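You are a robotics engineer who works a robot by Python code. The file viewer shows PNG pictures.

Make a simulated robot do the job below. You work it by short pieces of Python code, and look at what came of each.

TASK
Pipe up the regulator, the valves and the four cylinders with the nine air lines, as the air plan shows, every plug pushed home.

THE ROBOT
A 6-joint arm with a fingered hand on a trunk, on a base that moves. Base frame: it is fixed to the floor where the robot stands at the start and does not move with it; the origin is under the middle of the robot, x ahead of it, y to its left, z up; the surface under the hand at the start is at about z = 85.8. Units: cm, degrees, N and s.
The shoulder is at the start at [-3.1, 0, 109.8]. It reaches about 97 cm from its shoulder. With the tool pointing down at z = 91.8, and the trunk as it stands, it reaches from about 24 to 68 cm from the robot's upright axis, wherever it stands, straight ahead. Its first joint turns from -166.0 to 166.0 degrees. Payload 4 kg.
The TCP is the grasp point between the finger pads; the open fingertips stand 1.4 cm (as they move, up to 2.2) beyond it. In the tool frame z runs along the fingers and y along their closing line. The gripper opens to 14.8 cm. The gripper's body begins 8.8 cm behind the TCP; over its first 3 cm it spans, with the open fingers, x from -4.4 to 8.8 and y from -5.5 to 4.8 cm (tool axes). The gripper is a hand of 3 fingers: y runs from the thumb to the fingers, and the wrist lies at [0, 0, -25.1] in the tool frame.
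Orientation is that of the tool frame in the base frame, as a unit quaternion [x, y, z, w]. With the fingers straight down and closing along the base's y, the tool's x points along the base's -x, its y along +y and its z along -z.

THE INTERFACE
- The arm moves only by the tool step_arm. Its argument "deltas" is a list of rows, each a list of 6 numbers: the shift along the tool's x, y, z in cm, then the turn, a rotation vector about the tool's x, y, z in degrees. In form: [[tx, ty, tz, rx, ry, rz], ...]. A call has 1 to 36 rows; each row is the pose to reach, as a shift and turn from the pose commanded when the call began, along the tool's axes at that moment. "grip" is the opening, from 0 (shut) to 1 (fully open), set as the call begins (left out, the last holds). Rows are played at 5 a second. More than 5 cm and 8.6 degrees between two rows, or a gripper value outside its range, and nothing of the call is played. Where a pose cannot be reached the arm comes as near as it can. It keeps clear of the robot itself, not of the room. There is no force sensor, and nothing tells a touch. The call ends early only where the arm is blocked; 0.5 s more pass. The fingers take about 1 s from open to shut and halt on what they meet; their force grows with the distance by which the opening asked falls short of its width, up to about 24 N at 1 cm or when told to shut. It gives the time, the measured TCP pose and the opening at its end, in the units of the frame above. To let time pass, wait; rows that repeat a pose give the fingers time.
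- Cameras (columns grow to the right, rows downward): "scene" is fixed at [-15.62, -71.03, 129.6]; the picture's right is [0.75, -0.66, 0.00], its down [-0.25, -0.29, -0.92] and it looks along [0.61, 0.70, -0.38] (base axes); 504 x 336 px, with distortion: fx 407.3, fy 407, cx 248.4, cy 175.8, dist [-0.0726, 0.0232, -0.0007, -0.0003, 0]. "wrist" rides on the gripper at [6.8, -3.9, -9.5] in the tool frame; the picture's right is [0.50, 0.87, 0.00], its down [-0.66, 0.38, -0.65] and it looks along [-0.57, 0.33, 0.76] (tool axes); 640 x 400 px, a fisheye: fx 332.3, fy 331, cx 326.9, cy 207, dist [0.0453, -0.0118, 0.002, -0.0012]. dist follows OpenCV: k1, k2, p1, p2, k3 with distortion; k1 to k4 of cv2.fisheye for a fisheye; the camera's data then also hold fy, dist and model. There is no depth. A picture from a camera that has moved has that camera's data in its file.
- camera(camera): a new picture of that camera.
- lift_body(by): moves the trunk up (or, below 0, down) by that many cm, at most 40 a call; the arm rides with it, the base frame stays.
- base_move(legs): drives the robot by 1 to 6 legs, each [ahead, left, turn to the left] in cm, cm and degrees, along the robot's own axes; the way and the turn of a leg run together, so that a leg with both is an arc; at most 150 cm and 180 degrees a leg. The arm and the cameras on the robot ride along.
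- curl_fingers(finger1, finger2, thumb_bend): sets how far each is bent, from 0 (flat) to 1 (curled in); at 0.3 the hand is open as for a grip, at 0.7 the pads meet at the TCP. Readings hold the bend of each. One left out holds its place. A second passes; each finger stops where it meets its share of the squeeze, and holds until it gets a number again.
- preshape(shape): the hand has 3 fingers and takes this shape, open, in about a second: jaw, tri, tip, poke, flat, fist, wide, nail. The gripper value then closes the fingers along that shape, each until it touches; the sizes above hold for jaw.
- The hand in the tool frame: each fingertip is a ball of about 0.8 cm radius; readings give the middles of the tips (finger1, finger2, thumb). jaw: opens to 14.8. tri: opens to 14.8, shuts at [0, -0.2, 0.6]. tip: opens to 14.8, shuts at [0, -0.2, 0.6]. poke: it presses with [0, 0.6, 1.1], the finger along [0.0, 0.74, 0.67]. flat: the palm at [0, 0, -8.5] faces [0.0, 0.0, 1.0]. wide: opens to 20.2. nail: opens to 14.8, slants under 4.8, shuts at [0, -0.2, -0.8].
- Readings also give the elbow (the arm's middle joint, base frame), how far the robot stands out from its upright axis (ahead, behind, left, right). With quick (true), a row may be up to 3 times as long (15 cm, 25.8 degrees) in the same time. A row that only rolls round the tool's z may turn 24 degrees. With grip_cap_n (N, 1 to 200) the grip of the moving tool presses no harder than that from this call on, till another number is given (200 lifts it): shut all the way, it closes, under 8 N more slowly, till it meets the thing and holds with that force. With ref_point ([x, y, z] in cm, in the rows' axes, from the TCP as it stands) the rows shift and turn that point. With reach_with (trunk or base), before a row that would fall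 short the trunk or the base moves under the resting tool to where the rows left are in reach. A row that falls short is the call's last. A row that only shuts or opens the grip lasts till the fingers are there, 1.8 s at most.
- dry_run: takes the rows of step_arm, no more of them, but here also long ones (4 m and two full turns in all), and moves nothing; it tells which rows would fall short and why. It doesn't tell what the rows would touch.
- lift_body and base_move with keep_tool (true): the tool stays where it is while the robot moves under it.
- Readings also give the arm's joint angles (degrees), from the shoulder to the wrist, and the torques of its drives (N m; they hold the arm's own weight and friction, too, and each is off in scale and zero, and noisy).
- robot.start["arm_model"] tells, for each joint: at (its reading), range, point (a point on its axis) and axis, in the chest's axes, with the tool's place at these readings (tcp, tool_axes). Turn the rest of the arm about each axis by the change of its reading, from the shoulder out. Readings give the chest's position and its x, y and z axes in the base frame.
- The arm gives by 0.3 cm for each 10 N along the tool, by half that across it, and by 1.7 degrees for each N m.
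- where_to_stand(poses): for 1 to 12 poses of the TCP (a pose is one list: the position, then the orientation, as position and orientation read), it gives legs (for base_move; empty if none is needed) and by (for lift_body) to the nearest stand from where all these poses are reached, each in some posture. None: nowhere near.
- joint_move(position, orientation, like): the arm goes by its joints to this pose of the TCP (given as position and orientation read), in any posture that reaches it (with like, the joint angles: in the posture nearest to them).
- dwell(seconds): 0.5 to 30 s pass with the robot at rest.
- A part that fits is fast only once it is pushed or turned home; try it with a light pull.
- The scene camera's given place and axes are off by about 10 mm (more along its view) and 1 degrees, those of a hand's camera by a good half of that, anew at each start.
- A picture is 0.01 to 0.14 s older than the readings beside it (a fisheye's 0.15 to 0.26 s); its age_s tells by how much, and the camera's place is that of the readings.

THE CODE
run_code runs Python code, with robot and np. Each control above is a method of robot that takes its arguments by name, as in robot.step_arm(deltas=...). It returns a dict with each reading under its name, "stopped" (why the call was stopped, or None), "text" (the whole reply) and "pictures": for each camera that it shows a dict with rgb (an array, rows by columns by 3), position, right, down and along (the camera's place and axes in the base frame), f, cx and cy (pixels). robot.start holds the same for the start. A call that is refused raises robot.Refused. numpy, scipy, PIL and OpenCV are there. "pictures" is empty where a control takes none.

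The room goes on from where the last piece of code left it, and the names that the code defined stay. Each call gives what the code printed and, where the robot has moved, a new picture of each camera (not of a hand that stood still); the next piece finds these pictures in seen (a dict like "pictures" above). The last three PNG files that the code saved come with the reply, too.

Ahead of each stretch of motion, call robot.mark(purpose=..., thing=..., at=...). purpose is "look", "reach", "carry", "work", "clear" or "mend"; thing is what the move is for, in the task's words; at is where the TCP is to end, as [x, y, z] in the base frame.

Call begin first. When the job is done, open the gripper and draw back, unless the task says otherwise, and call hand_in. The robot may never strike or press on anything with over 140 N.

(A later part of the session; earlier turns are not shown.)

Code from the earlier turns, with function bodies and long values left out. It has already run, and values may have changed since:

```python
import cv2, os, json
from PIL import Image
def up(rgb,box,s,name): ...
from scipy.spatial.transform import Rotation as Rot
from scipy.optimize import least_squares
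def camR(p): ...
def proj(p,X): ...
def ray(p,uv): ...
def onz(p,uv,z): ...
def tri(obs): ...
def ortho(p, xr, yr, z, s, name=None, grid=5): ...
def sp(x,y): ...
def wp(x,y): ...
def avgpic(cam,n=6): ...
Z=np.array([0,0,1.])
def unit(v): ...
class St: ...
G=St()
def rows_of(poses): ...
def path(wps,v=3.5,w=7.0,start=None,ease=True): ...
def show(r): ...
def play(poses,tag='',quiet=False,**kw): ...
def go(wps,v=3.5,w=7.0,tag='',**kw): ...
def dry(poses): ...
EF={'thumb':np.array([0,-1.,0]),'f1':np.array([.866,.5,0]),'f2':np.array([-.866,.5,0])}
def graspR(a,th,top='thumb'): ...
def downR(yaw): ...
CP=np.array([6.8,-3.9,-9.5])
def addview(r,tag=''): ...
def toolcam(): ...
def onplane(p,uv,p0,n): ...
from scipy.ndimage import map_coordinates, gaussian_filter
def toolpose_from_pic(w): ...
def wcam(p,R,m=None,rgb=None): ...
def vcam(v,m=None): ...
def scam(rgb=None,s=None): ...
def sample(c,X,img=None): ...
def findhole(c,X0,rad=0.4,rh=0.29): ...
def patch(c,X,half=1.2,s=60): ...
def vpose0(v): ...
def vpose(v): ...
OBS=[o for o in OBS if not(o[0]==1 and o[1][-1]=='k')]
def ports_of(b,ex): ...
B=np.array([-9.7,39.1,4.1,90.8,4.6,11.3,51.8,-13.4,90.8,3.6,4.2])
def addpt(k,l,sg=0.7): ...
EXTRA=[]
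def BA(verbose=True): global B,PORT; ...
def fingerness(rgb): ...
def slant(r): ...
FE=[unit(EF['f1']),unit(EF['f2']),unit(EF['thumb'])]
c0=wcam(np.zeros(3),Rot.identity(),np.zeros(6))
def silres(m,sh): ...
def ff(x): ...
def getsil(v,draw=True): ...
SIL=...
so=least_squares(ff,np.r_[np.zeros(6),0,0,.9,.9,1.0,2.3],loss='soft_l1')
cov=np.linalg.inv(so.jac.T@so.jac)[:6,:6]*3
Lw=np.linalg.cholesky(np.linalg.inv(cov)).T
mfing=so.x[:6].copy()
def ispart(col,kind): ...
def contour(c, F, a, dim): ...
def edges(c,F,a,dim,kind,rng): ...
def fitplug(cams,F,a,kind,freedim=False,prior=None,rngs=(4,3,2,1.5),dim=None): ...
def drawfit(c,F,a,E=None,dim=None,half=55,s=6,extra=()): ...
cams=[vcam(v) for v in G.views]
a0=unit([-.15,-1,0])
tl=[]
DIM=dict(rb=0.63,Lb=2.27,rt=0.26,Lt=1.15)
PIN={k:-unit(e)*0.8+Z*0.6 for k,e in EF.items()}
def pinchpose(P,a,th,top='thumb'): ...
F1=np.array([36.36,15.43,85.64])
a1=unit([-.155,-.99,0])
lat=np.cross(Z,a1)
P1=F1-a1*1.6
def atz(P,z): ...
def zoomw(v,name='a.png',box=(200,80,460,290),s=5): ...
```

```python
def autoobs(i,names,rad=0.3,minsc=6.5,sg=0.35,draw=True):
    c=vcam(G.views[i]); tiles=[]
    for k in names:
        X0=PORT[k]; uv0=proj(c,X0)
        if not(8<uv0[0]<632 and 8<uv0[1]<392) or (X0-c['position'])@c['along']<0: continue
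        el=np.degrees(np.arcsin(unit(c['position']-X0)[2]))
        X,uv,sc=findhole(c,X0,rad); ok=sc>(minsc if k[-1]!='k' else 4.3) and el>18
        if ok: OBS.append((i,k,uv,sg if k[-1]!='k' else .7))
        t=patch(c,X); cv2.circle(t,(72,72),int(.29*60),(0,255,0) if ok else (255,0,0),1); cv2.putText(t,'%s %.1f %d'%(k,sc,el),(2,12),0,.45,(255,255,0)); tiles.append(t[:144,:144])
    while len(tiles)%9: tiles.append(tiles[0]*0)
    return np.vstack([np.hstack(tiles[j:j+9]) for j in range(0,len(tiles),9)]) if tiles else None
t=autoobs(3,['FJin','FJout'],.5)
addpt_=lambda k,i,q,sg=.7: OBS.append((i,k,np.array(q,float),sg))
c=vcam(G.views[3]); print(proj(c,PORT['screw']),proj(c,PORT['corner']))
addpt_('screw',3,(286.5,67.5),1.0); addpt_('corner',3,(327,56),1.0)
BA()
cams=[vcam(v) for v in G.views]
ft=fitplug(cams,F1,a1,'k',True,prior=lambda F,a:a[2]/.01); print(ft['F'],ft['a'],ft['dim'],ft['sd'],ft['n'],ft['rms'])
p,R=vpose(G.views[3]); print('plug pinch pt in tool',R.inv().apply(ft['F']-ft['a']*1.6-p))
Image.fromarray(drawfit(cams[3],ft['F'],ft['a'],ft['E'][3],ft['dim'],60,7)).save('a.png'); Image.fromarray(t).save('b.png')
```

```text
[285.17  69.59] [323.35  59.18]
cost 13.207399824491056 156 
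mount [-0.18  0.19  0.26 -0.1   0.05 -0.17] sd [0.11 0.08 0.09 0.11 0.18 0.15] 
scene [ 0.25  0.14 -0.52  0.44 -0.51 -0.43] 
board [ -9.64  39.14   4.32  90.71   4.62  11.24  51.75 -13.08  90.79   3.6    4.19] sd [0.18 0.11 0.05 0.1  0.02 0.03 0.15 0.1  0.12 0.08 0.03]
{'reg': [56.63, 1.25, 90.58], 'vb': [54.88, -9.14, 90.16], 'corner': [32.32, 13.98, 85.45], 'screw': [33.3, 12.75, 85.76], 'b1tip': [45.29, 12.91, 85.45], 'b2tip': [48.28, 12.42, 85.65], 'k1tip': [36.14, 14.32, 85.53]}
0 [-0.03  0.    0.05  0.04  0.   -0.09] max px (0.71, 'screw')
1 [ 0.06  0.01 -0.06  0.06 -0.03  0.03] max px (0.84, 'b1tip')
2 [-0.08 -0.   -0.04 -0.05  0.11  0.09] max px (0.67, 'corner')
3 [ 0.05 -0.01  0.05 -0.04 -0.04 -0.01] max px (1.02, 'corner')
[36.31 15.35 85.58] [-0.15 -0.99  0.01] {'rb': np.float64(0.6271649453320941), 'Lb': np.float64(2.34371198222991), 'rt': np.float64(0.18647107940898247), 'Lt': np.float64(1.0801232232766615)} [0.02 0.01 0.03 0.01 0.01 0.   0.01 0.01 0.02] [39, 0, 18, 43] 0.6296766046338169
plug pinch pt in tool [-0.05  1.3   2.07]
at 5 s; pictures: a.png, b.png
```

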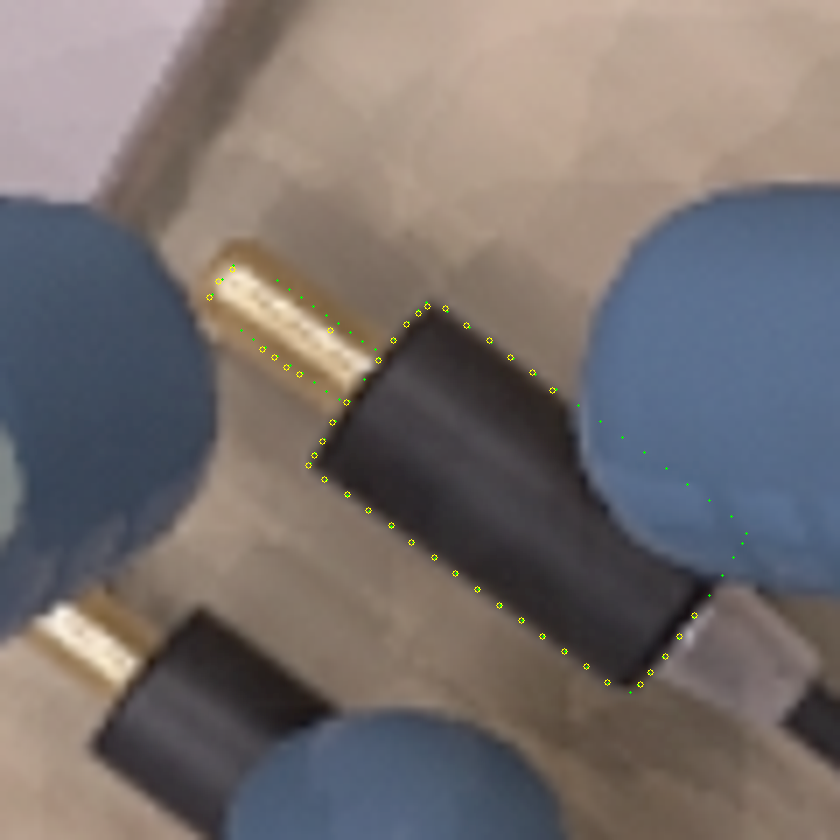

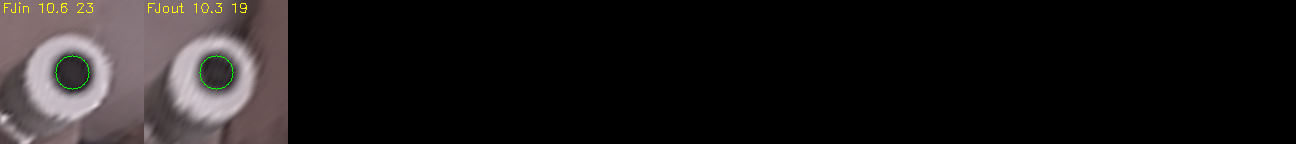

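```python
DIM=dict(rb=0.625,Lb=2.33,rt=0.3,Lt=1.2); ZT=84.96
F1=ft['F'].copy(); a1=unit([ft['a'][0],ft['a'][1],0]); P1=F1-a1*1.55
r=go([pinchpose(atz(P1-lat*.25,86.55),a1,22),pinchpose(atz(P1-lat*1.0,86.35),a1,26),pinchpose(atz(P1-lat*2.0,86.3),a1,36),pinchpose(atz(P1-lat*2.1,86.3),a1,48)],v=0.7,w=6,tag='d2')
zoomw(G.views[-1])
```

```text
t 6.4 pos [34.61, 17.12, 87.44] err [ 0.16 -0.    0.14] rot err [ 0.21 -0.03 -0.22] gap 2.4 stopped None
  tips [[1.74, 1.02, 0.61], [-1.82, 0.93, 0.62], [0.01, -2.02, 0.68]] bend [0.64, 0.64, 0.63] 
  q [-41.0, 43.8, 0.0, 95.5, -34.0, 78.5, -17.8] tau [-1.6, -22.52, 0.02, -4.41, -0.32, 0.69, 0.01]
at 6 s; pictures: scene, wrist, a.png
```

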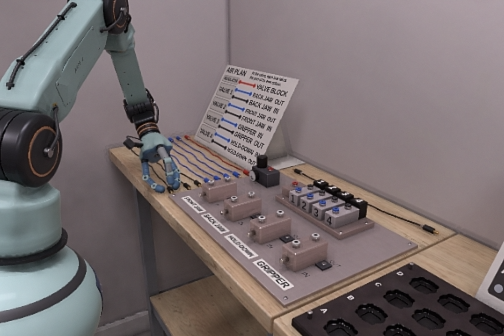

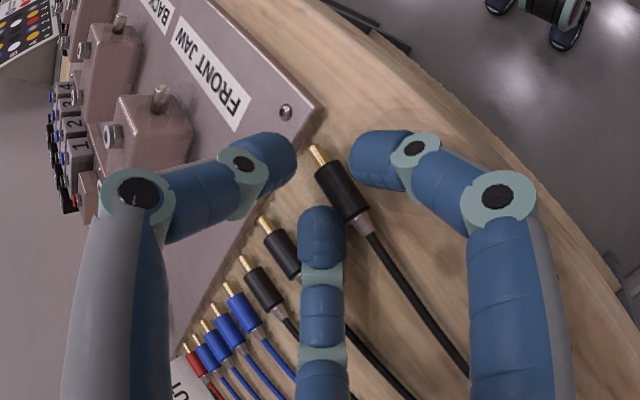

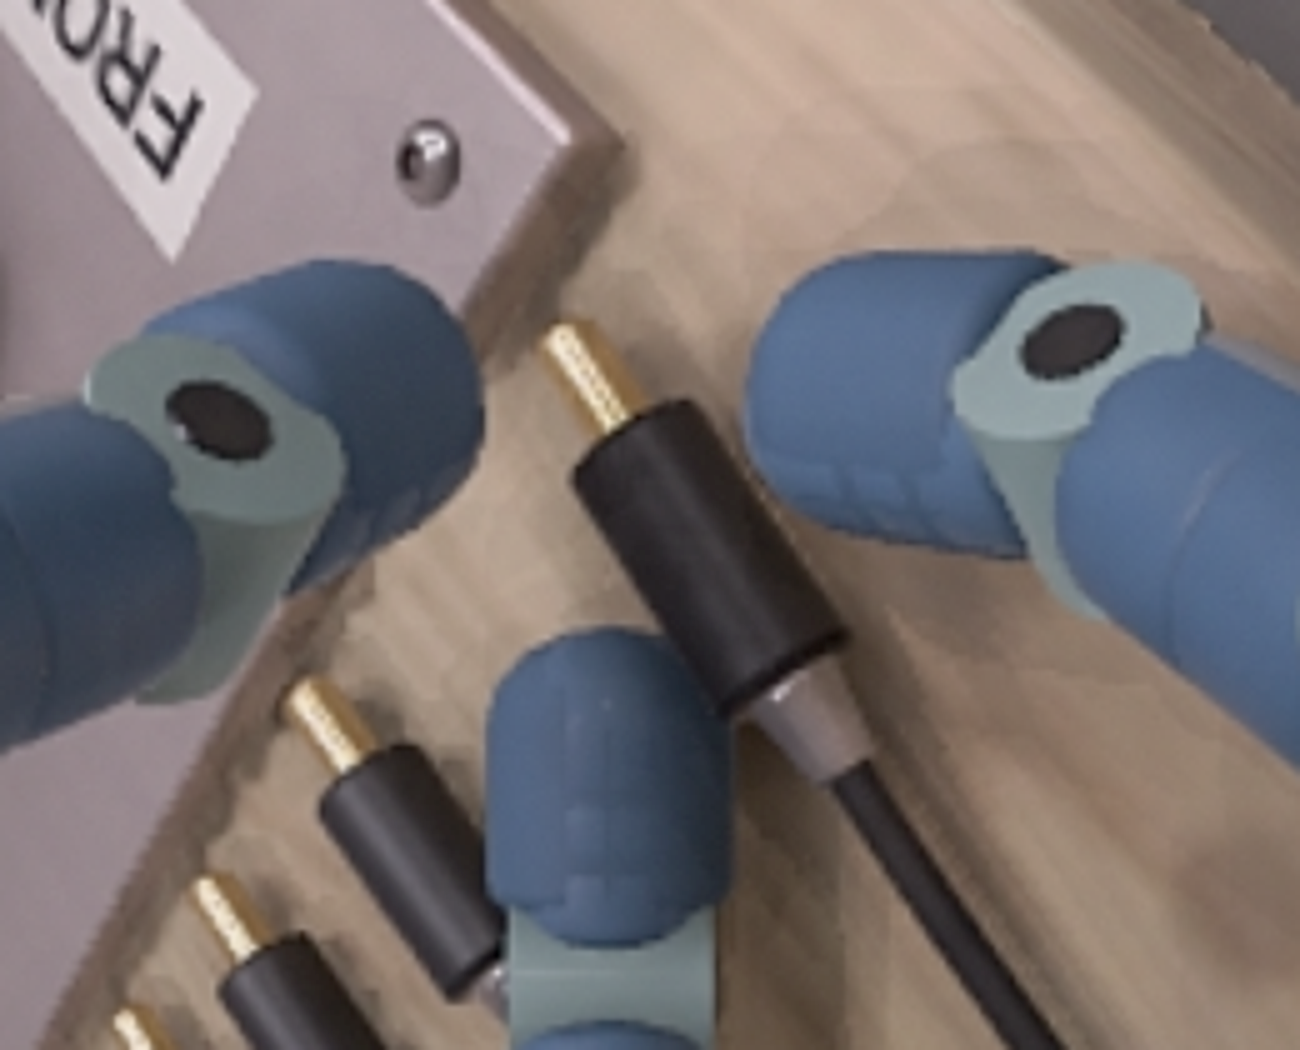

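```python
def brassness(col):
    r,g,b=col[...,0],col[...,1],col[...,2]; return (r+g*.5-1.5*b)/(r+g*.5+1.5*b+10)
def edges(c,F,a,dim,kind,rng):
    P,T,L=contour(c,F,a,dim); uv=proj(c,P); t=proj(c,P+T*.01)-uv; t/=np.linalg.norm(t,axis=1)[:,None]; nn=np.c_[t[:,1],-t[:,0]]
    ins=proj(c,np.array([l[2] for l in L])); nn*=np.sign(np.einsum('ij,ij->i',uv-ins,nn))[:,None]
    s=np.arange(-rng-3,rng+3.01,.1); pts=uv[:,None]+s[None,:,None]*nn[:,None]; img=c['rgb'].astype(float)
    col=np.stack([map_coordinates(img[...,k],[pts[...,1],pts[...,0]],order=1,mode='nearest') for k in range(3)],-1)
    out=[]
    for i,l in enumerate(L):
        if l[1]=='inner': continue
        if not(2<uv[i,0]<637 and 2<uv[i,1]<397): continue
        sc=s[6:-6]; idx=np.arange(len(sc))+6
        ci=col[i,np.clip(idx-17,0,len(s)-1)]; co=col[i,np.clip(idx+20,0,len(s)-1)]
        if l[0]=='body':
            g=np.linalg.norm(col[i,12:]-col[i,:-12],axis=1); ok=ispart(ci,kind)&~ispart(co,kind); thr=9
        else:
            y=col[i,:,0]*.6+col[i,:,1]*.4-col[i,:,2]; g=np.clip(y[:-12]-y[12:],0,None); ok=(brassness(ci)>.2)&(brassness(co)<brassness(ci)-.08)&(fingerness(co)<.1); thr=5
        ok&=np.abs(sc)<=rng
        gg=g*ok*np.exp(-.5*(sc/(rng*.9))**2); k=np.argmax(gg)
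        if gg[k]<thr or k<3 or k>len(g)-4 or g[k]<0.97*g[max(k-4,0):k+5].max(): continue
        fo=fingerness(co[k]); fin=0.17<fo<0.55 and l[0]=='body'
        lo,hi=max(k-9,0),min(k+10,len(g)); ww=np.clip(g[lo:hi]-.6*g[k],0,None); sk=(ww*sc[lo:hi]).sum()/ww.sum()
        out.append((i,uv[i]+sk*nn[i],nn[i],(0.35 if l[0]=='body' else 0.6)*(3 if fin else 1)))
    return out
def zp(x,y,box=(200,80),s=5): return ((x+.5)/s-.5+box[0],(y+.5)/s-.5+box[1])
def initlying(c,uvF,uvT,z):
    F=onz(c,uvF,z); T=onz(c,uvT,z); return F,unit(T-F)
v=G.views[-1]; c=vcam(v); p,R=vpose(v)
F,a=initlying(c,zp(635,445),zp(565,335),85.6)
ft=fitplug([c],F,a,'k',prior=lambda F,a:[a[2]/.02]); print(ft['F'],ft['a'],ft['sd'],ft['n'],ft['rms'])
print('tool F',R.inv().apply(ft['F']-p),'a',R.inv().apply(ft['a']))
Pb=p+R.apply([0,1.0,.6]); print('ball mid',Pb,'rel to F along,lat,z',(Pb-ft['F'])@ft['a'],(Pb-ft['F'])@lat,(Pb-ft['F'])[2])
F_,a_=initlying(c,zp(368,780),zp(305,690),85.6); f2=fitplug([c],F_,a_,'k',prior=lambda F,a:[a[2]/.02]); print('neighbour',f2['F'],f2['a'],f2['n'])
Image.fromarray(drawfit(c,ft['F'],ft['a'],ft['E'][0],ft['dim'],60,7)).save('a.png')
```

```text
[34.46 15.6  85.61] [-0.29 -0.96  0.  ] [0.02 0.02 0.04 0.02 0.01] [48] 0.3935221246668414
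tool F [-0.12  0.24  2.26] a [ 0.14 -0.67  0.73]
ball mid [34.61 17.34 86.16] rel to F along,lat,z -1.7044346455493256 -0.12577470500673701 0.548370209901293
neighbour [39.33 14.6  85.69] [-0.13 -0.99  0.  ] [43]
at 6 s; pictures: a.png
```

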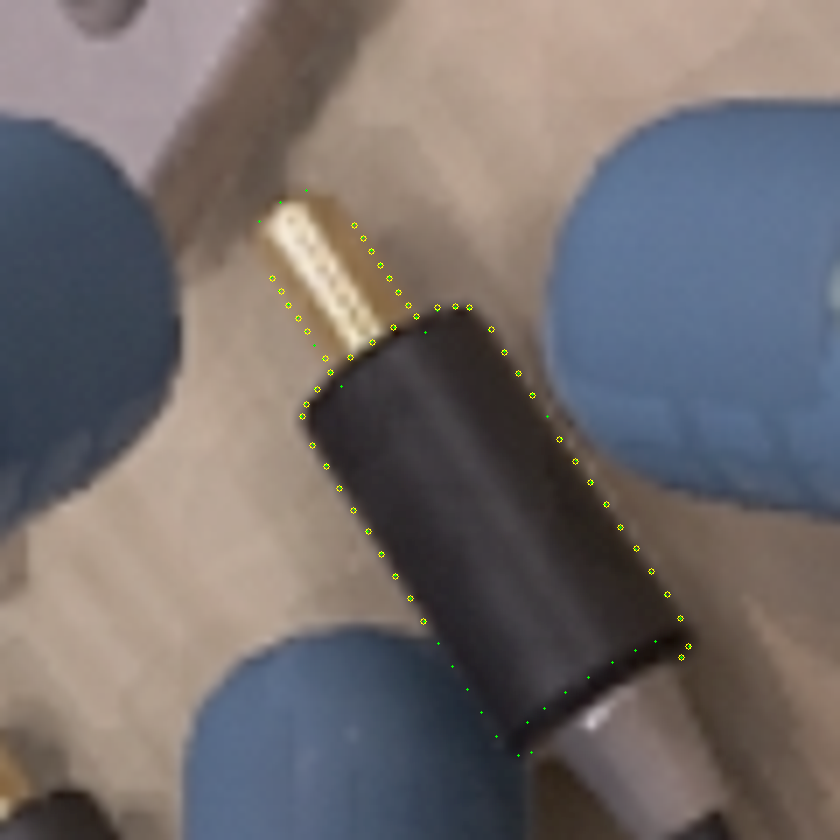

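```python
F1=ft['F'].copy(); a1=unit([ft['a'][0],ft['a'][1],0]); P1=F1-a1*1.6
r=go([pinchpose(atz(P1,85.9),a1,50)],v=0.3,w=5,tag='d3')
v=G.views[-1]; c=vcam(v); p,R=vpose(v)
ft=fitplug([c],F1,a1,'k',prior=lambda F,a:[a[2]/.02]); print(ft['F'],ft['a'],ft['sd'],ft['n'],ft['rms'])
print('tool F',R.inv().apply(ft['F']-p),'a',R.inv().apply(ft['a']))
Pb=p+R.apply([0,1.0,.6]); print('ball mid',Pb,'rel to F along,lat,z',(Pb-ft['F'])@ft['a'],(Pb-ft['F'])@np.cross(Z,a1),(Pb-ft['F'])[2])
zoomw(v)
```

```text
t 7.5 pos [34.92, 17.02, 86.97] err [ 0.01 -0.06  0.07] rot err [0.05 0.14 0.13] gap 2.41 stopped None
  tips [[1.74, 0.87, 0.6], [-1.72, 0.89, 0.55], [0.01, -2.02, 0.68]] bend [0.64, 0.64, 0.63] 
  q [-38.8, 47.2, 0.0, 89.7, -30.1, 83.6, -16.1] tau [-1.58, -22.08, 0.18, -3.67, -0.31, 0.4, 0.0]
[34.28 15.81 85.6 ] [-0.31 -0.95  0.  ] [0.02 0.03 0.04 0.01 0.01] [42] 0.5189209316869122
tool F [0.25 0.14 1.91] a [ 0.02 -0.64  0.76]
ball mid [34.96 17.23 85.78] rel to F along,lat,z -1.5601488871819367 0.24680932371462813 0.17788059737685558
at 8 s; pictures: scene, wrist, a.png
```

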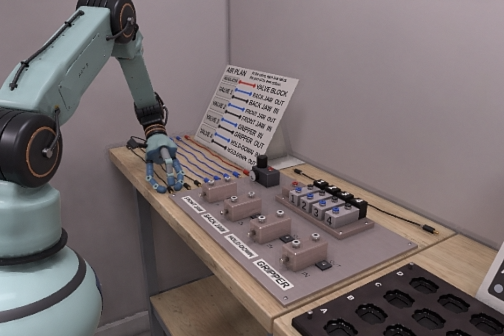

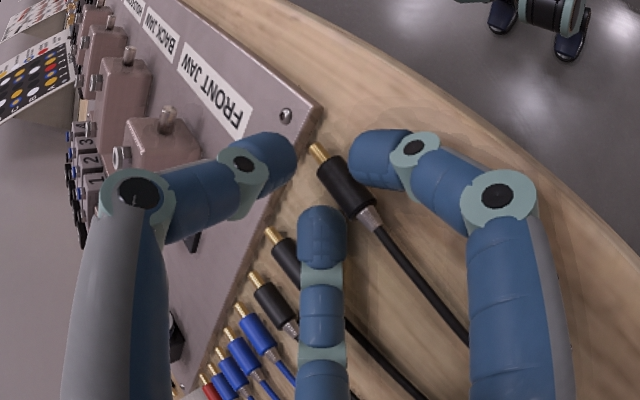

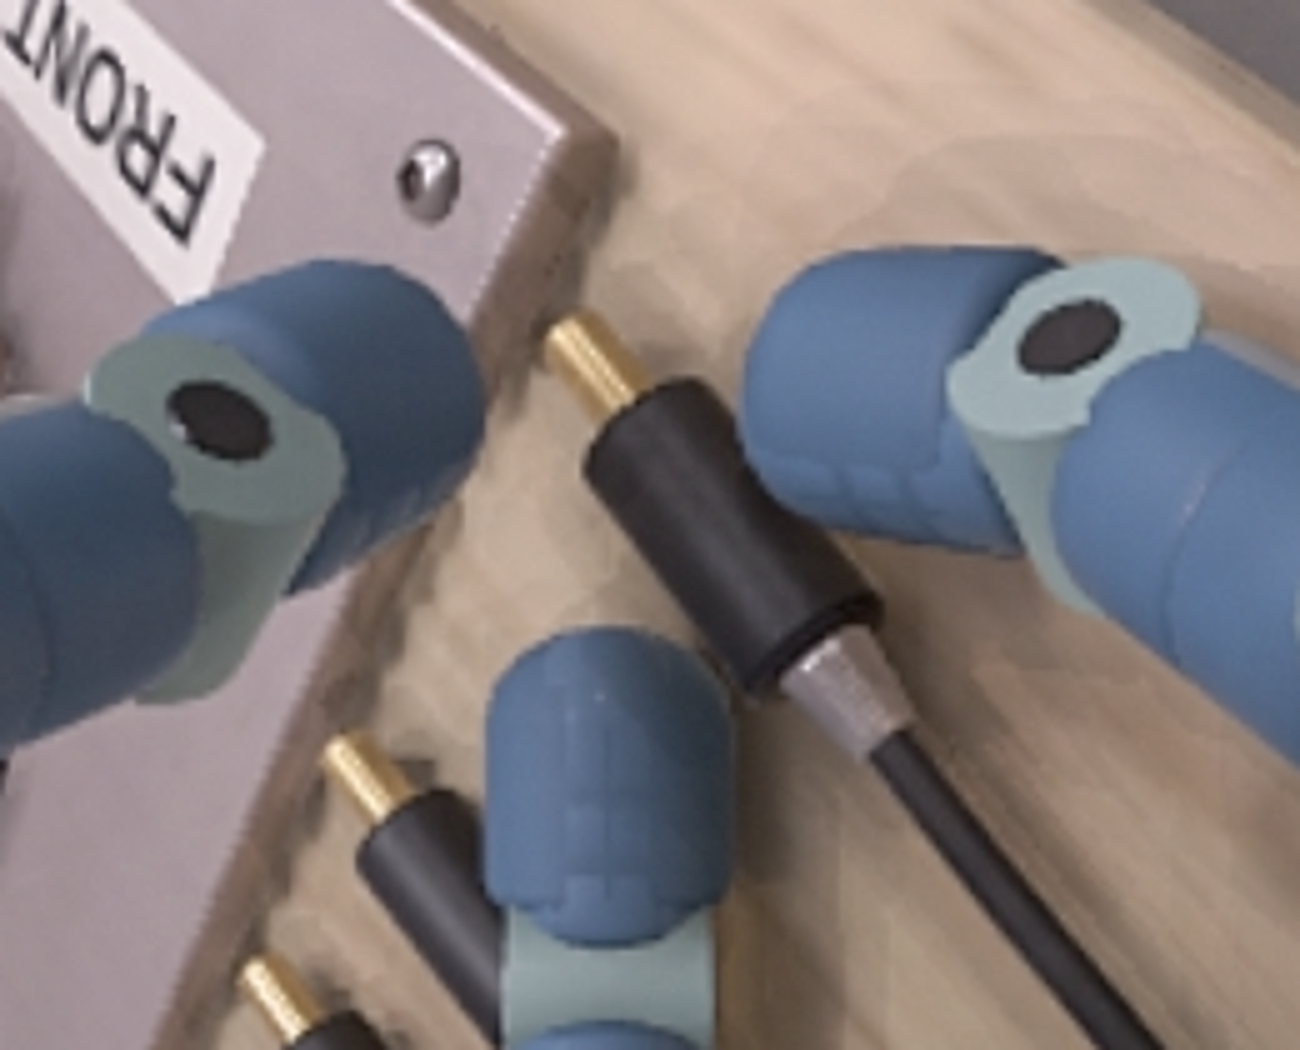

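```python
F1=ft['F'].copy(); a1=unit([ft['a'][0],ft['a'][1],0]); P1=F1-a1*1.65+np.cross(Z,a1)*.1
r=play([pinchpose(atz(P1,85.82),a1,50)]*3,grip=0,tag='closed')
v=G.views[-1]; c=vcam(v); p,R=vpose(v)
ft=fitplug([c],F1,a1,'k'); print(ft['F'],ft['a'],ft['sd'],ft['n'],ft['rms'])
print('tool F',R.inv().apply(ft['F']-p),'a',R.inv().apply(ft['a']))
zoomw(v)
```

```text
t 8.6 pos [34.91, 17.17, 86.84] err [ 0.05 -0.13  0.02] rot err [ 0.05  0.07 -0.11] gap 0.84 stopped None
  tips [[1.29, 0.72, 0.62], [-1.35, 0.63, 0.57], [0.04, -0.96, 0.58]] bend [0.66, 0.66, 0.69] 
  q [-38.5, 47.8, 0.0, 88.5, -29.2, 84.3, -15.7] tau [-2.03, -22.75, -0.24, -4.11, -0.24, 0.58, 0.05]
[34.32 15.69 85.61] [-0.28 -0.96 -0.04] [0.02 0.05 0.06 0.02 0.02] [18] 0.36431373212559004
tool F [ 0.11 -0.16  2.05] a [-0.04 -0.61  0.79]
at 9 s; pictures: scene, wrist, a.png
```

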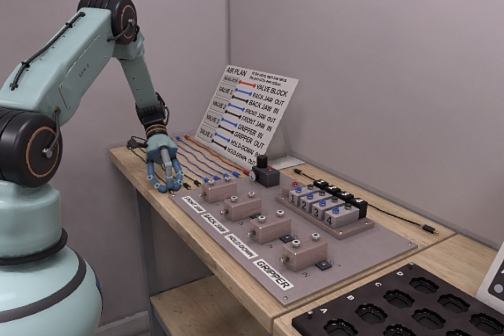

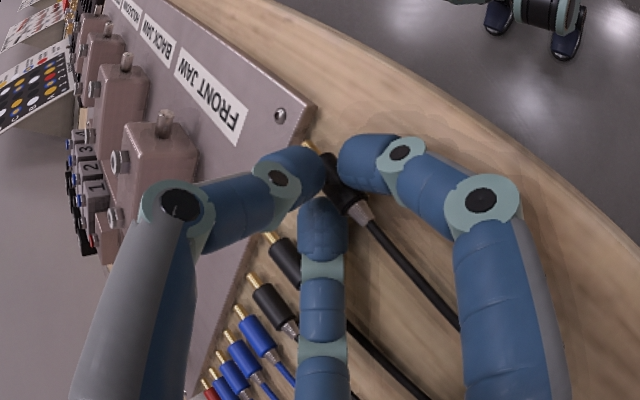

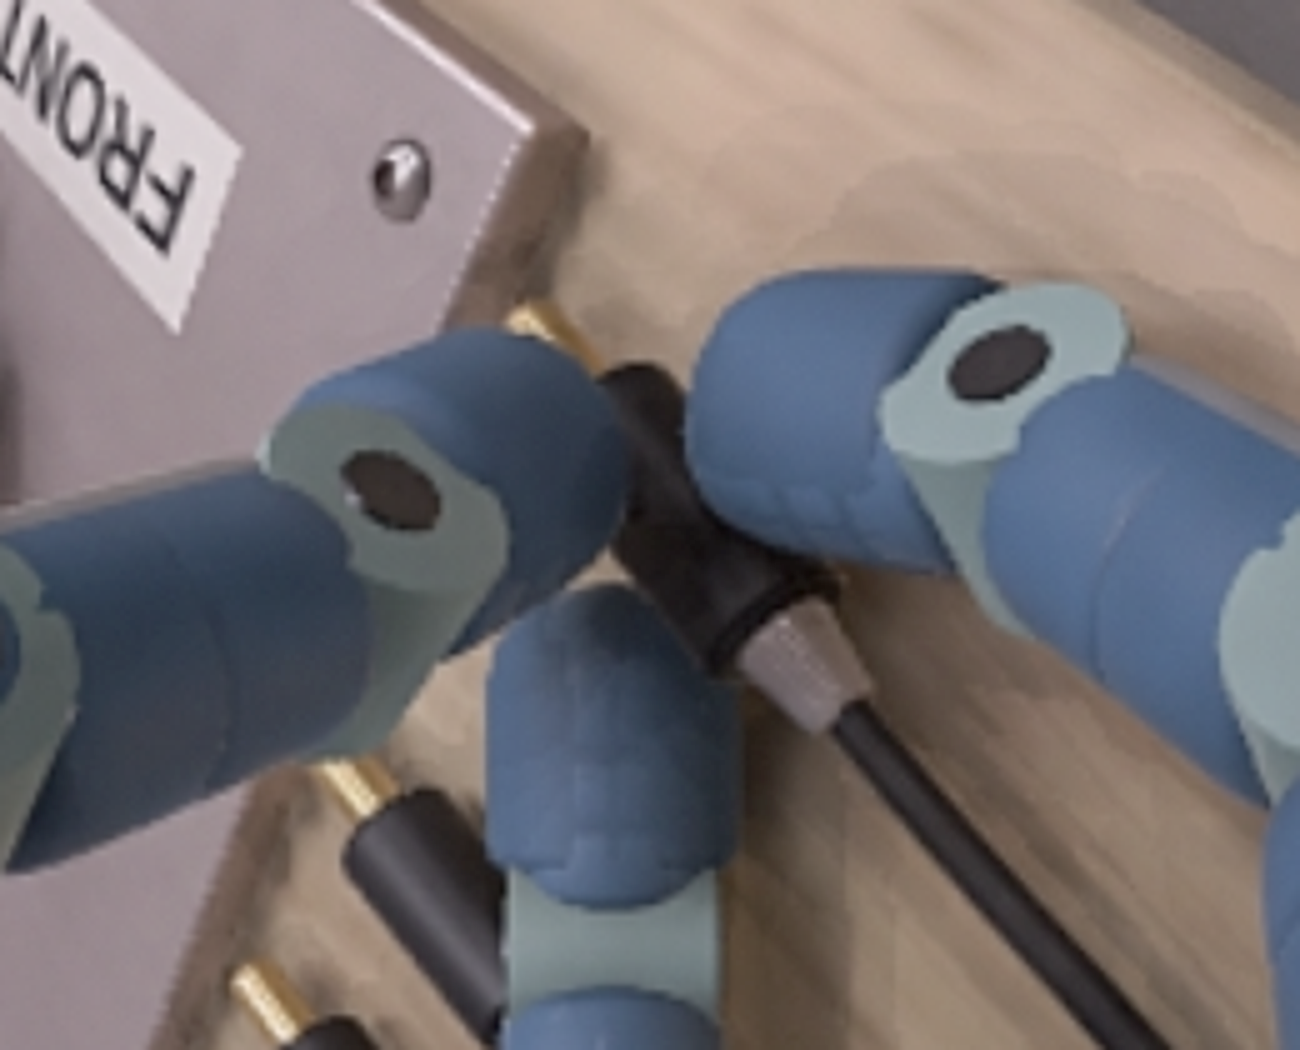

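```python
robot.mark(purpose='carry',thing='black air line, first plug, to HOLD-DOWN OUT',at=[39.9,-18.9,93])
r=go([(G.p+Z*1.5,G.R),(G.p+[0,0,8],graspR(a1,35))],v=2.0,tag='lift')
v=G.views[-1]
def handcam(v): return wcam(np.zeros(3),Rot.identity(),None,v['w']['rgb'])
ch=handcam(v)
ft=fitplug([ch],[0.11,-.16,2.05],[-.04,-.61,.79],'k'); print(ft['F'],ft['a'],ft['sd'],ft['n'],ft['rms'])
Image.fromarray(drawfit(ch,ft['F'],ft['a'],ft['E'][0],ft['dim'],60,8)).save('a.png')
up(v['s']['rgb'],(100,100,260,220),7,'b.png')
```

```text
t 10.4 pos [34.76, 17.44, 94.75] err [-0.1   0.14 -0.07] rot err [ 0.01  0.08 -0.16] gap 0.65 stopped None
  tips [[1.0, 0.3, 0.36], [-1.03, 0.29, 0.36], [0.04, -0.06, 0.21]] bend [0.7, 0.7, 0.74] 
  q [-37.0, 30.0, 0.0, 98.6, -24.5, 76.5, -21.1] tau [-1.0, -19.17, 0.11, -5.52, -0.21, 0.52, -0.01]
[ 0.03 -0.15  2.09] [-0.02 -0.68  0.73] [0.1  0.03 0.14 0.03 0.03] [14] 0.15549650844191157
at 10 s; pictures: scene, wrist, a.png, b.png
```

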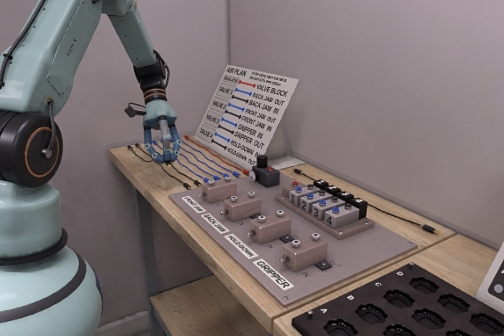

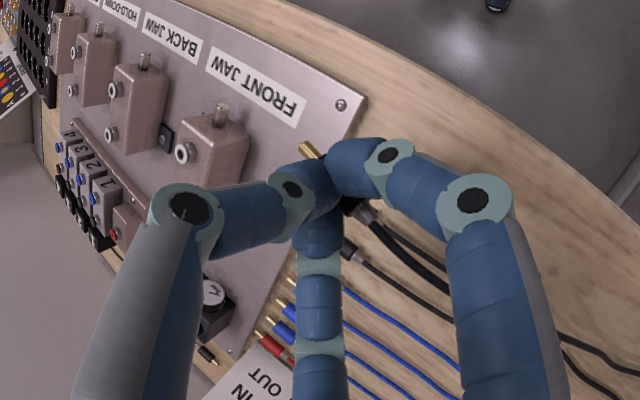

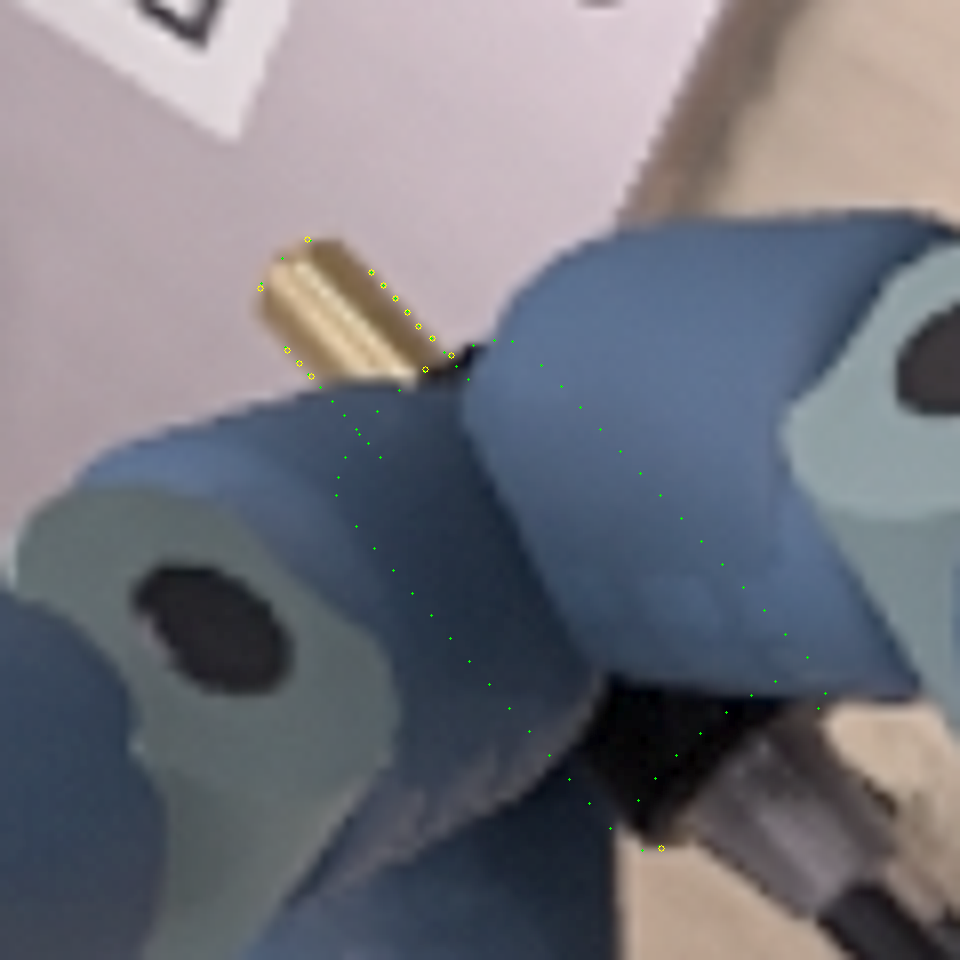

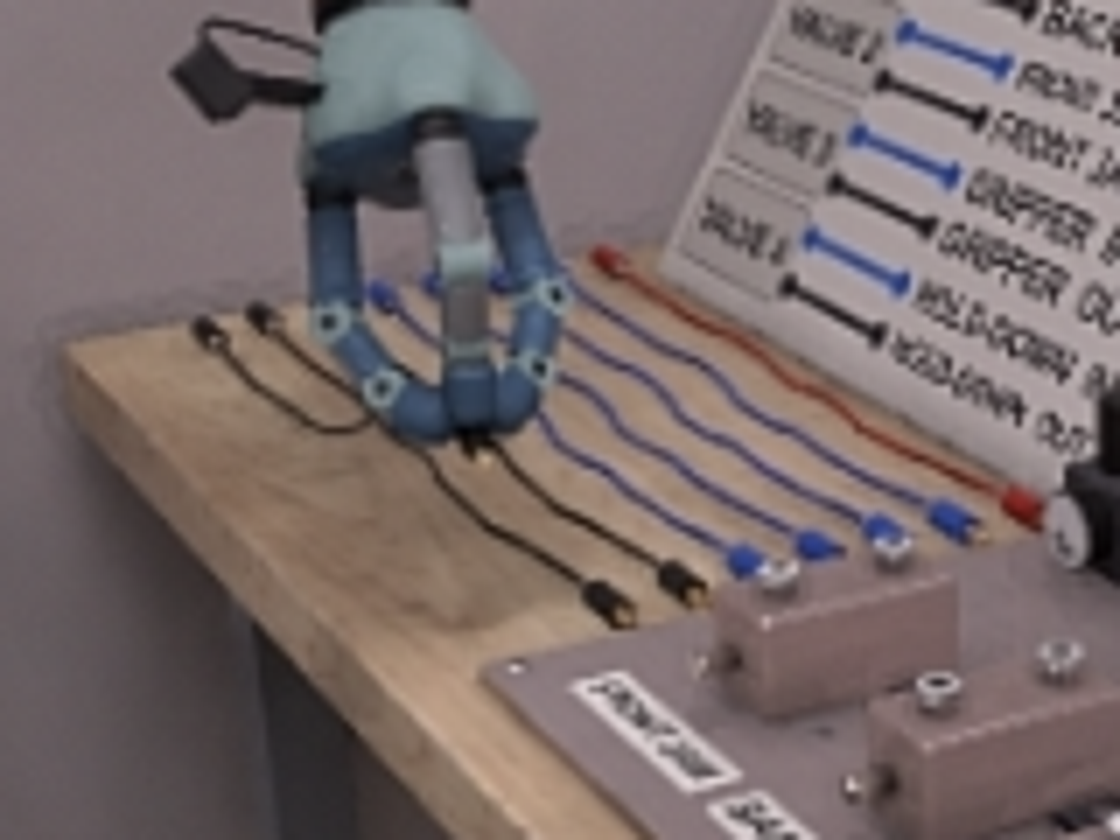

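```python
robot.mark(purpose='mend',thing='black air line, first plug: grip anew',at=[34.9,17.3,86.8])
R=graspR(a1,50)
Fh=np.array([0.03,-0.15,2.09])
pt=np.array([34.3,15.9,85.66])-R.apply(Fh)
r=go([(pt+Z*2,R),(pt,R)],v=2.5,tag='down')
v=G.views[-1]
r=go([pinchpose(atz(np.array([34.3,15.9,0])-a1*1.65,85.85),a1,50)]*1,v=.15,grip=0.16,tag='reopen')
v=G.views[-1]; c=vcam(v); p,R=vpose(v)
ft=fitplug([c],[34.3,15.9,85.6],a1,'k',prior=lambda F,a:[a[2]/.02]); print(ft['F'],ft['a'],ft['sd'],ft['n'],ft['rms'])
print('tool F',R.inv().apply(ft['F']-p),'a',R.inv().apply(ft['a']))
Image.fromarray(drawfit(c,ft['F'],ft['a'],ft['E'][0],ft['dim'],60,7)).save('a.png')
```

```text
t 11.7 pos [34.96, 17.4, 86.83] err [ 0.11 -0.11 -0.06] rot err [-0.33 -0.03  0.1 ] gap 0.64 stopped None
  tips [[1.0, 0.3, 0.36], [-1.03, 0.29, 0.36], [0.04, -0.06, 0.21]] bend [0.7, 0.7, 0.74] 
  q [-38.9, 47.9, 0.0, 88.2, -29.2, 84.7, -15.5] tau [-2.38, -22.04, -0.49, -4.14, -0.08, 0.19, 0.01]
t 12.6 pos [34.84, 17.41, 86.8] err [ 0.05 -0.01 -0.05] rot err [-0.09 -0.11 -0.01] gap 1.83 stopped None
  tips [[1.23, 0.6, 0.43], [-1.25, 0.65, 0.44], [0.02, -1.46, 0.53]] bend [0.67, 0.67, 0.65] 
  q [-38.9, 47.8, 0.0, 88.6, -29.2, 84.4, -15.4] tau [-1.8, -21.85, 0.14, -4.24, -0.2, 0.51, 0.03]
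[34.24 15.88 85.63] [-0.31 -0.95 -0.  ] [0.05 0.1  0.08 0.06 0.02] [10] 0.11057203869983276
tool F [ 0.12 -0.14  2.04] a [ 0.   -0.64  0.77]
at 13 s; pictures: scene, wrist, a.png
```

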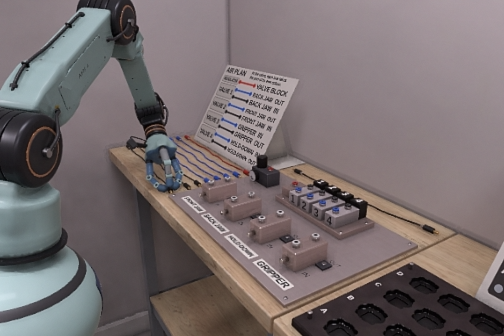

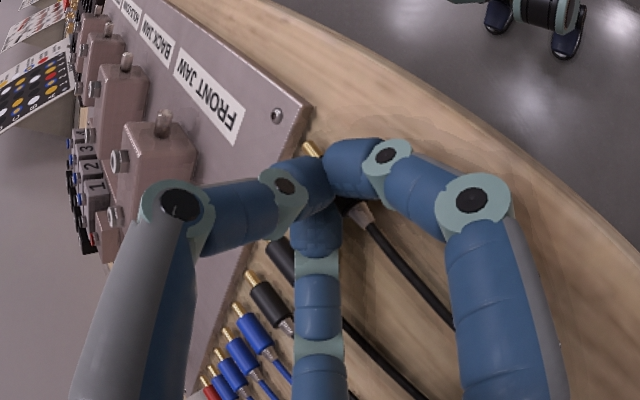

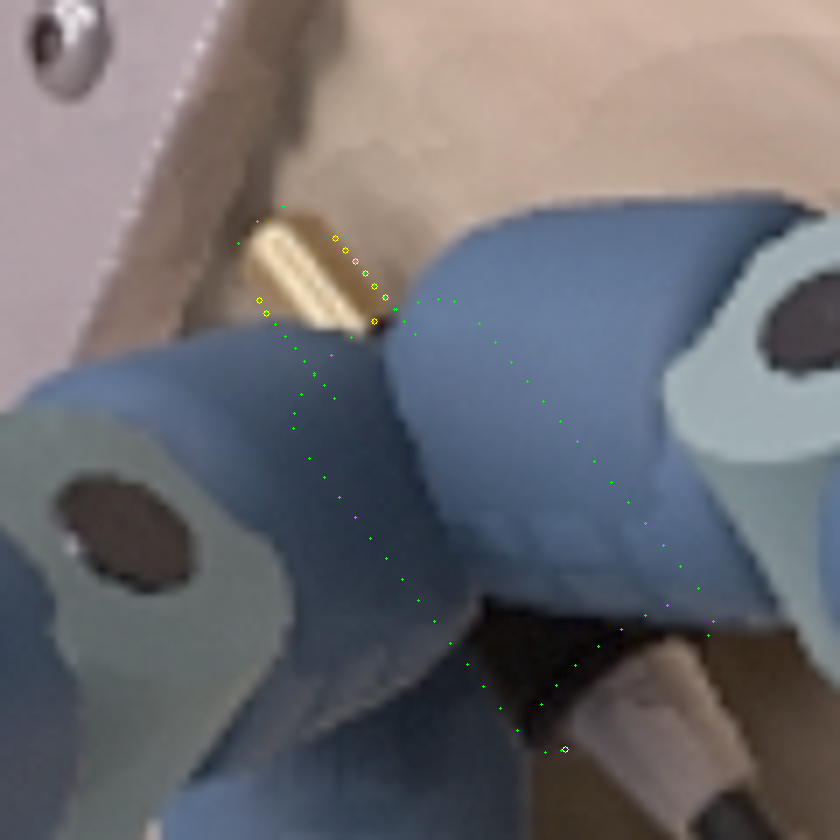

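```python
r=robot.dwell(seconds=0.5); show(r); v=addview(r,'reopen2')
c=vcam(v); p,R=vpose(v)
ft=fitplug([c],[34.3,15.9,85.6],a1,'k',prior=lambda F,a:[a[2]/.02]); print(ft['F'],ft['a'],ft['sd'],ft['n'],ft['rms'])
print('tool F',R.inv().apply(ft['F']-p),'a',R.inv().apply(ft['a']))
Image.fromarray(drawfit(c,ft['F'],ft['a'],ft['E'][0],ft['dim'],60,7)).save('a.png')
```

```text
t 13.1 pos [34.83, 17.42, 86.84] err [ 0.04  0.   -0.01] rot err [-0.08 -0.07  0.1 ] gap 2.34 stopped None
  tips [[1.59, 0.87, 0.57], [-1.6, 0.89, 0.44], [-0.04, -2.03, 0.59]] bend [0.65, 0.64, 0.64] 
  q [-38.9, 47.8, 0.0, 88.5, -29.2, 84.4, -15.4] tau [-1.85, -21.77, -0.23, -4.21, -0.06, 0.19, -0.04]
[34.26 15.99 85.67] [-0.33 -0.95 -0.  ] [0.02 0.03 0.04 0.02 0.02] [38] 0.46874820301997594
tool F [ 0.13 -0.09  1.95] a [ 0.02 -0.64  0.77]
at 13 s; pictures: scene, wrist, a.png
```

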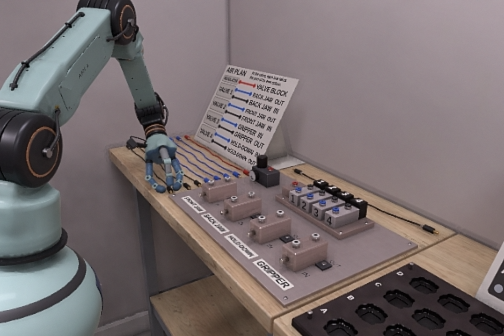

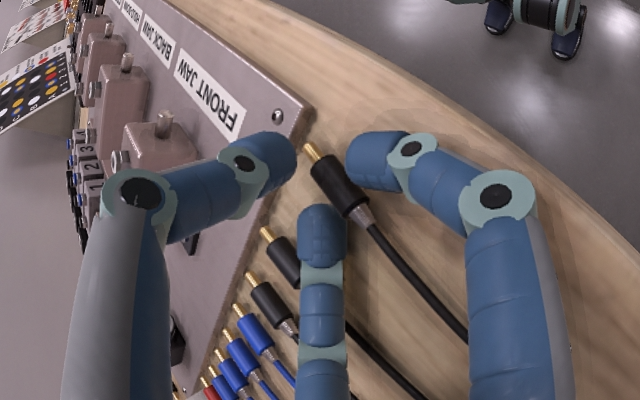

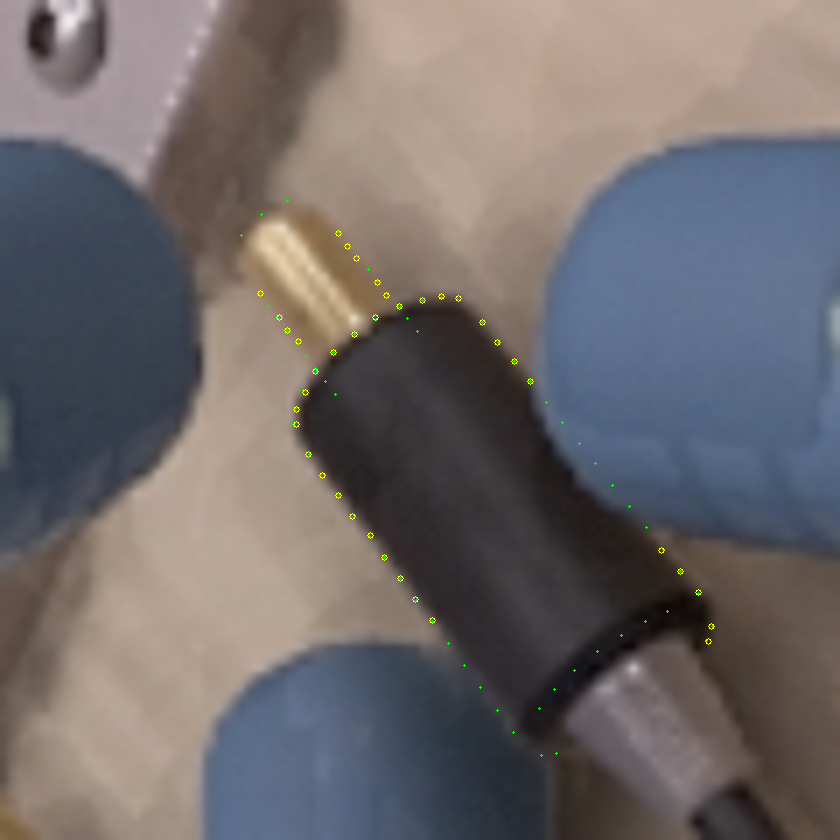

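```python
def inhand(v,F,a,kind,draw='a.png',prior=None):
    ch=handcam(v); ft=fitplug([ch],F,a,kind,prior=prior)
    t=v['tips']; mid=(t[0]+t[1])/2; d=mid-ft['F']; al=d@ft['a']; upv=unit(np.cross([1,0,0],ft['a']))
    print('in hand F',ft['F'],'a',ft['a'],'phi %.1f'%np.degrees(np.arccos(ft['a'][2])),'sd',ft['sd'],ft['n'],'rms %.2f'%ft['rms'],'| pinch along %.2f up %.2f'%(al,d@upv),'dist',[round(float(np.linalg.norm(np.cross(q-ft['F'],ft['a']))),2) for q in t])
    if draw: Image.fromarray(drawfit(ch,ft['F'],ft['a'],ft['E'][0],ft['dim'],60,7)).save(draw)
    return ft
r=robot.curl_fingers(finger1=0.685,finger2=0.685); show(r); v=addview(r,'pinch')
H=inhand(v,[0.1,-.09,1.95],[0.02,-.64,.77],'k')
```

```text
t 14.0 pos [34.85, 17.45, 86.82] err [ 0.06  0.03 -0.03] rot err [-0.08 -0.07  0.1 ] gap 1.37 stopped None
  tips [[1.25, 0.55, 0.82], [-1.33, 0.61, 0.81], [-0.04, -2.03, 0.59]] bend [0.66, 0.66, 0.64] 
  q [-38.9, 47.8, 0.0, 88.5, -29.2, 84.4, -15.4] tau [-1.48, -21.86, -0.19, -4.12, -0.21, 0.52, 0.01]
in hand F [ 0.15 -0.23  2.11] a [-0.03 -0.59  0.81] phi 36.3 sd [0.03 0.02 0.06 0.02 0.02] [32] rms 0.57 | pinch along -1.52 up 0.11 dist [1.06, 1.53, 2.35]
at 14 s; pictures: scene, wrist, a.png
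```

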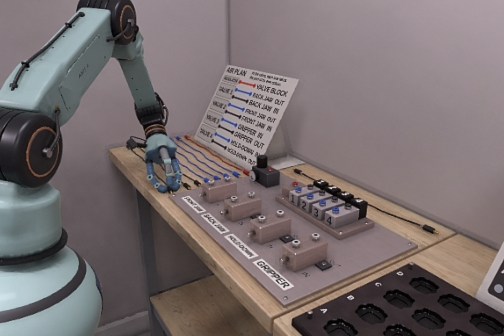

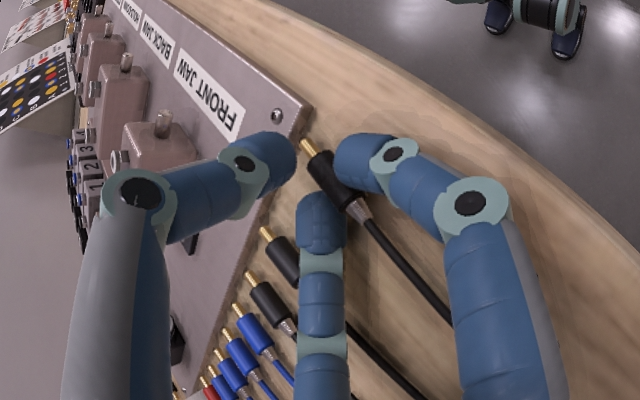

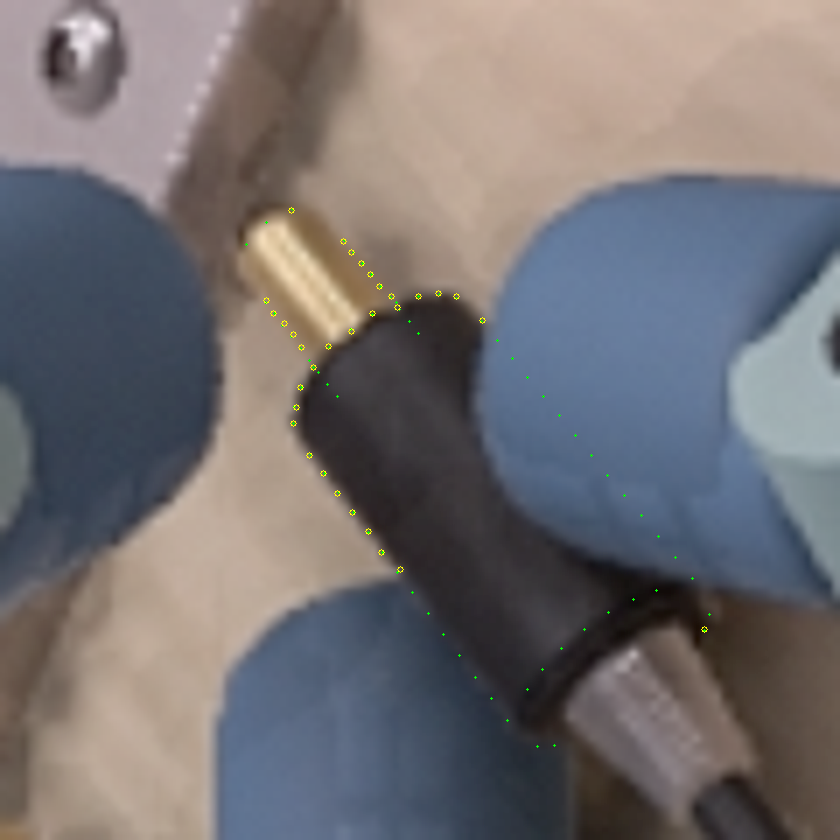

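```python
def UV():
    y=np.radians(B[0]); return np.array([np.cos(y),np.sin(y),0]),np.array([-np.sin(y),np.cos(y),0])
U,V=UV()
def bw(u,v,z): return U*u+V*v+Z*z
def wb(X): return np.array([X@U,X@V,X[2]])
print({k:np.round(wb(PORT[k]),2).tolist() for k in PORT})
robot.mark(purpose='carry',thing='black air line, first plug, to BACK JAW IN',at=[37.2,-7,93])
r=go([(G.p+Z*1.5,G.R),(bw(29,19,94),graspR(-V,30)),(bw(29,11,98),graspR(-V,0))],v=2.5,tag='lift2')
v=G.views[-1]
H=inhand(v,H['F'],H['a'],'k')
up(v['s']['rgb'],(100,100,300,250),6,'b.png')
```

```text
{'FJin': [37.87, 10.81, 90.71], 'FJout': [42.48, 10.81, 90.71], 'BJin': [37.87, -0.42, 90.71], 'BJout': [42.48, -0.42, 90.71], 'HDin': [37.87, -11.66, 90.71], 'HDout': [42.48, -11.66, 90.71], 'GRin': [37.87, -22.89, 90.71], 'GRout': [42.48, -22.89, 90.71], 'v1b': [53.21, -4.23, 90.79], 'v1k': [56.81, -4.23, 90.79], 'v2b': [53.21, -8.42, 90.79], 'v2k': [56.81, -8.42, 90.79], 'v3b': [53.21, -12.61, 90.79], 'v3k': [56.81, -12.61, 90.79], 'v4b': [53.21, -16.8, 90.79], 'v4k': [56.81, -16.8, 90.79], 'reg': [55.62, 10.71, 90.58], 'vb': [55.63, 0.18, 90.16], 'corner': [29.52, 19.2, 85.45], 'screw': [30.69, 18.15, 85.76], 'b1tip': [42.49, 20.32, 85.45], 'b2tip': [45.52, 20.33, 85.65], 'k1tip': [33.23, 20.17, 85.53]}
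t 16.5 pos [30.42, 5.94, 98.02] err [-0.01 -0.05  0.02] rot err [ 0.01  0.11 -0.  ] gap 1.42 stopped None
  tips [[1.25, 0.7, 0.84], [-1.34, 0.71, 0.83], [-0.04, -2.03, 0.59]] bend [0.66, 0.66, 0.64] 
  q [-10.9, -1.5, 0.0, 131.4, -2.6, 41.6, -67.6] tau [-0.34, -9.78, -0.09, -6.02, -0.08, 0.04, 0.02]
in hand F [ 0.15 -0.31  2.07] a [-0.02 -0.7   0.72] phi 44.2 sd [0.02 0.01 0.04 0.02 0.01] [42] rms 0.45 | pinch along -1.59 up 0.13 dist [1.08, 1.53, 2.27]
at 17 s; pictures: scene, wrist, a.png, b.png
```

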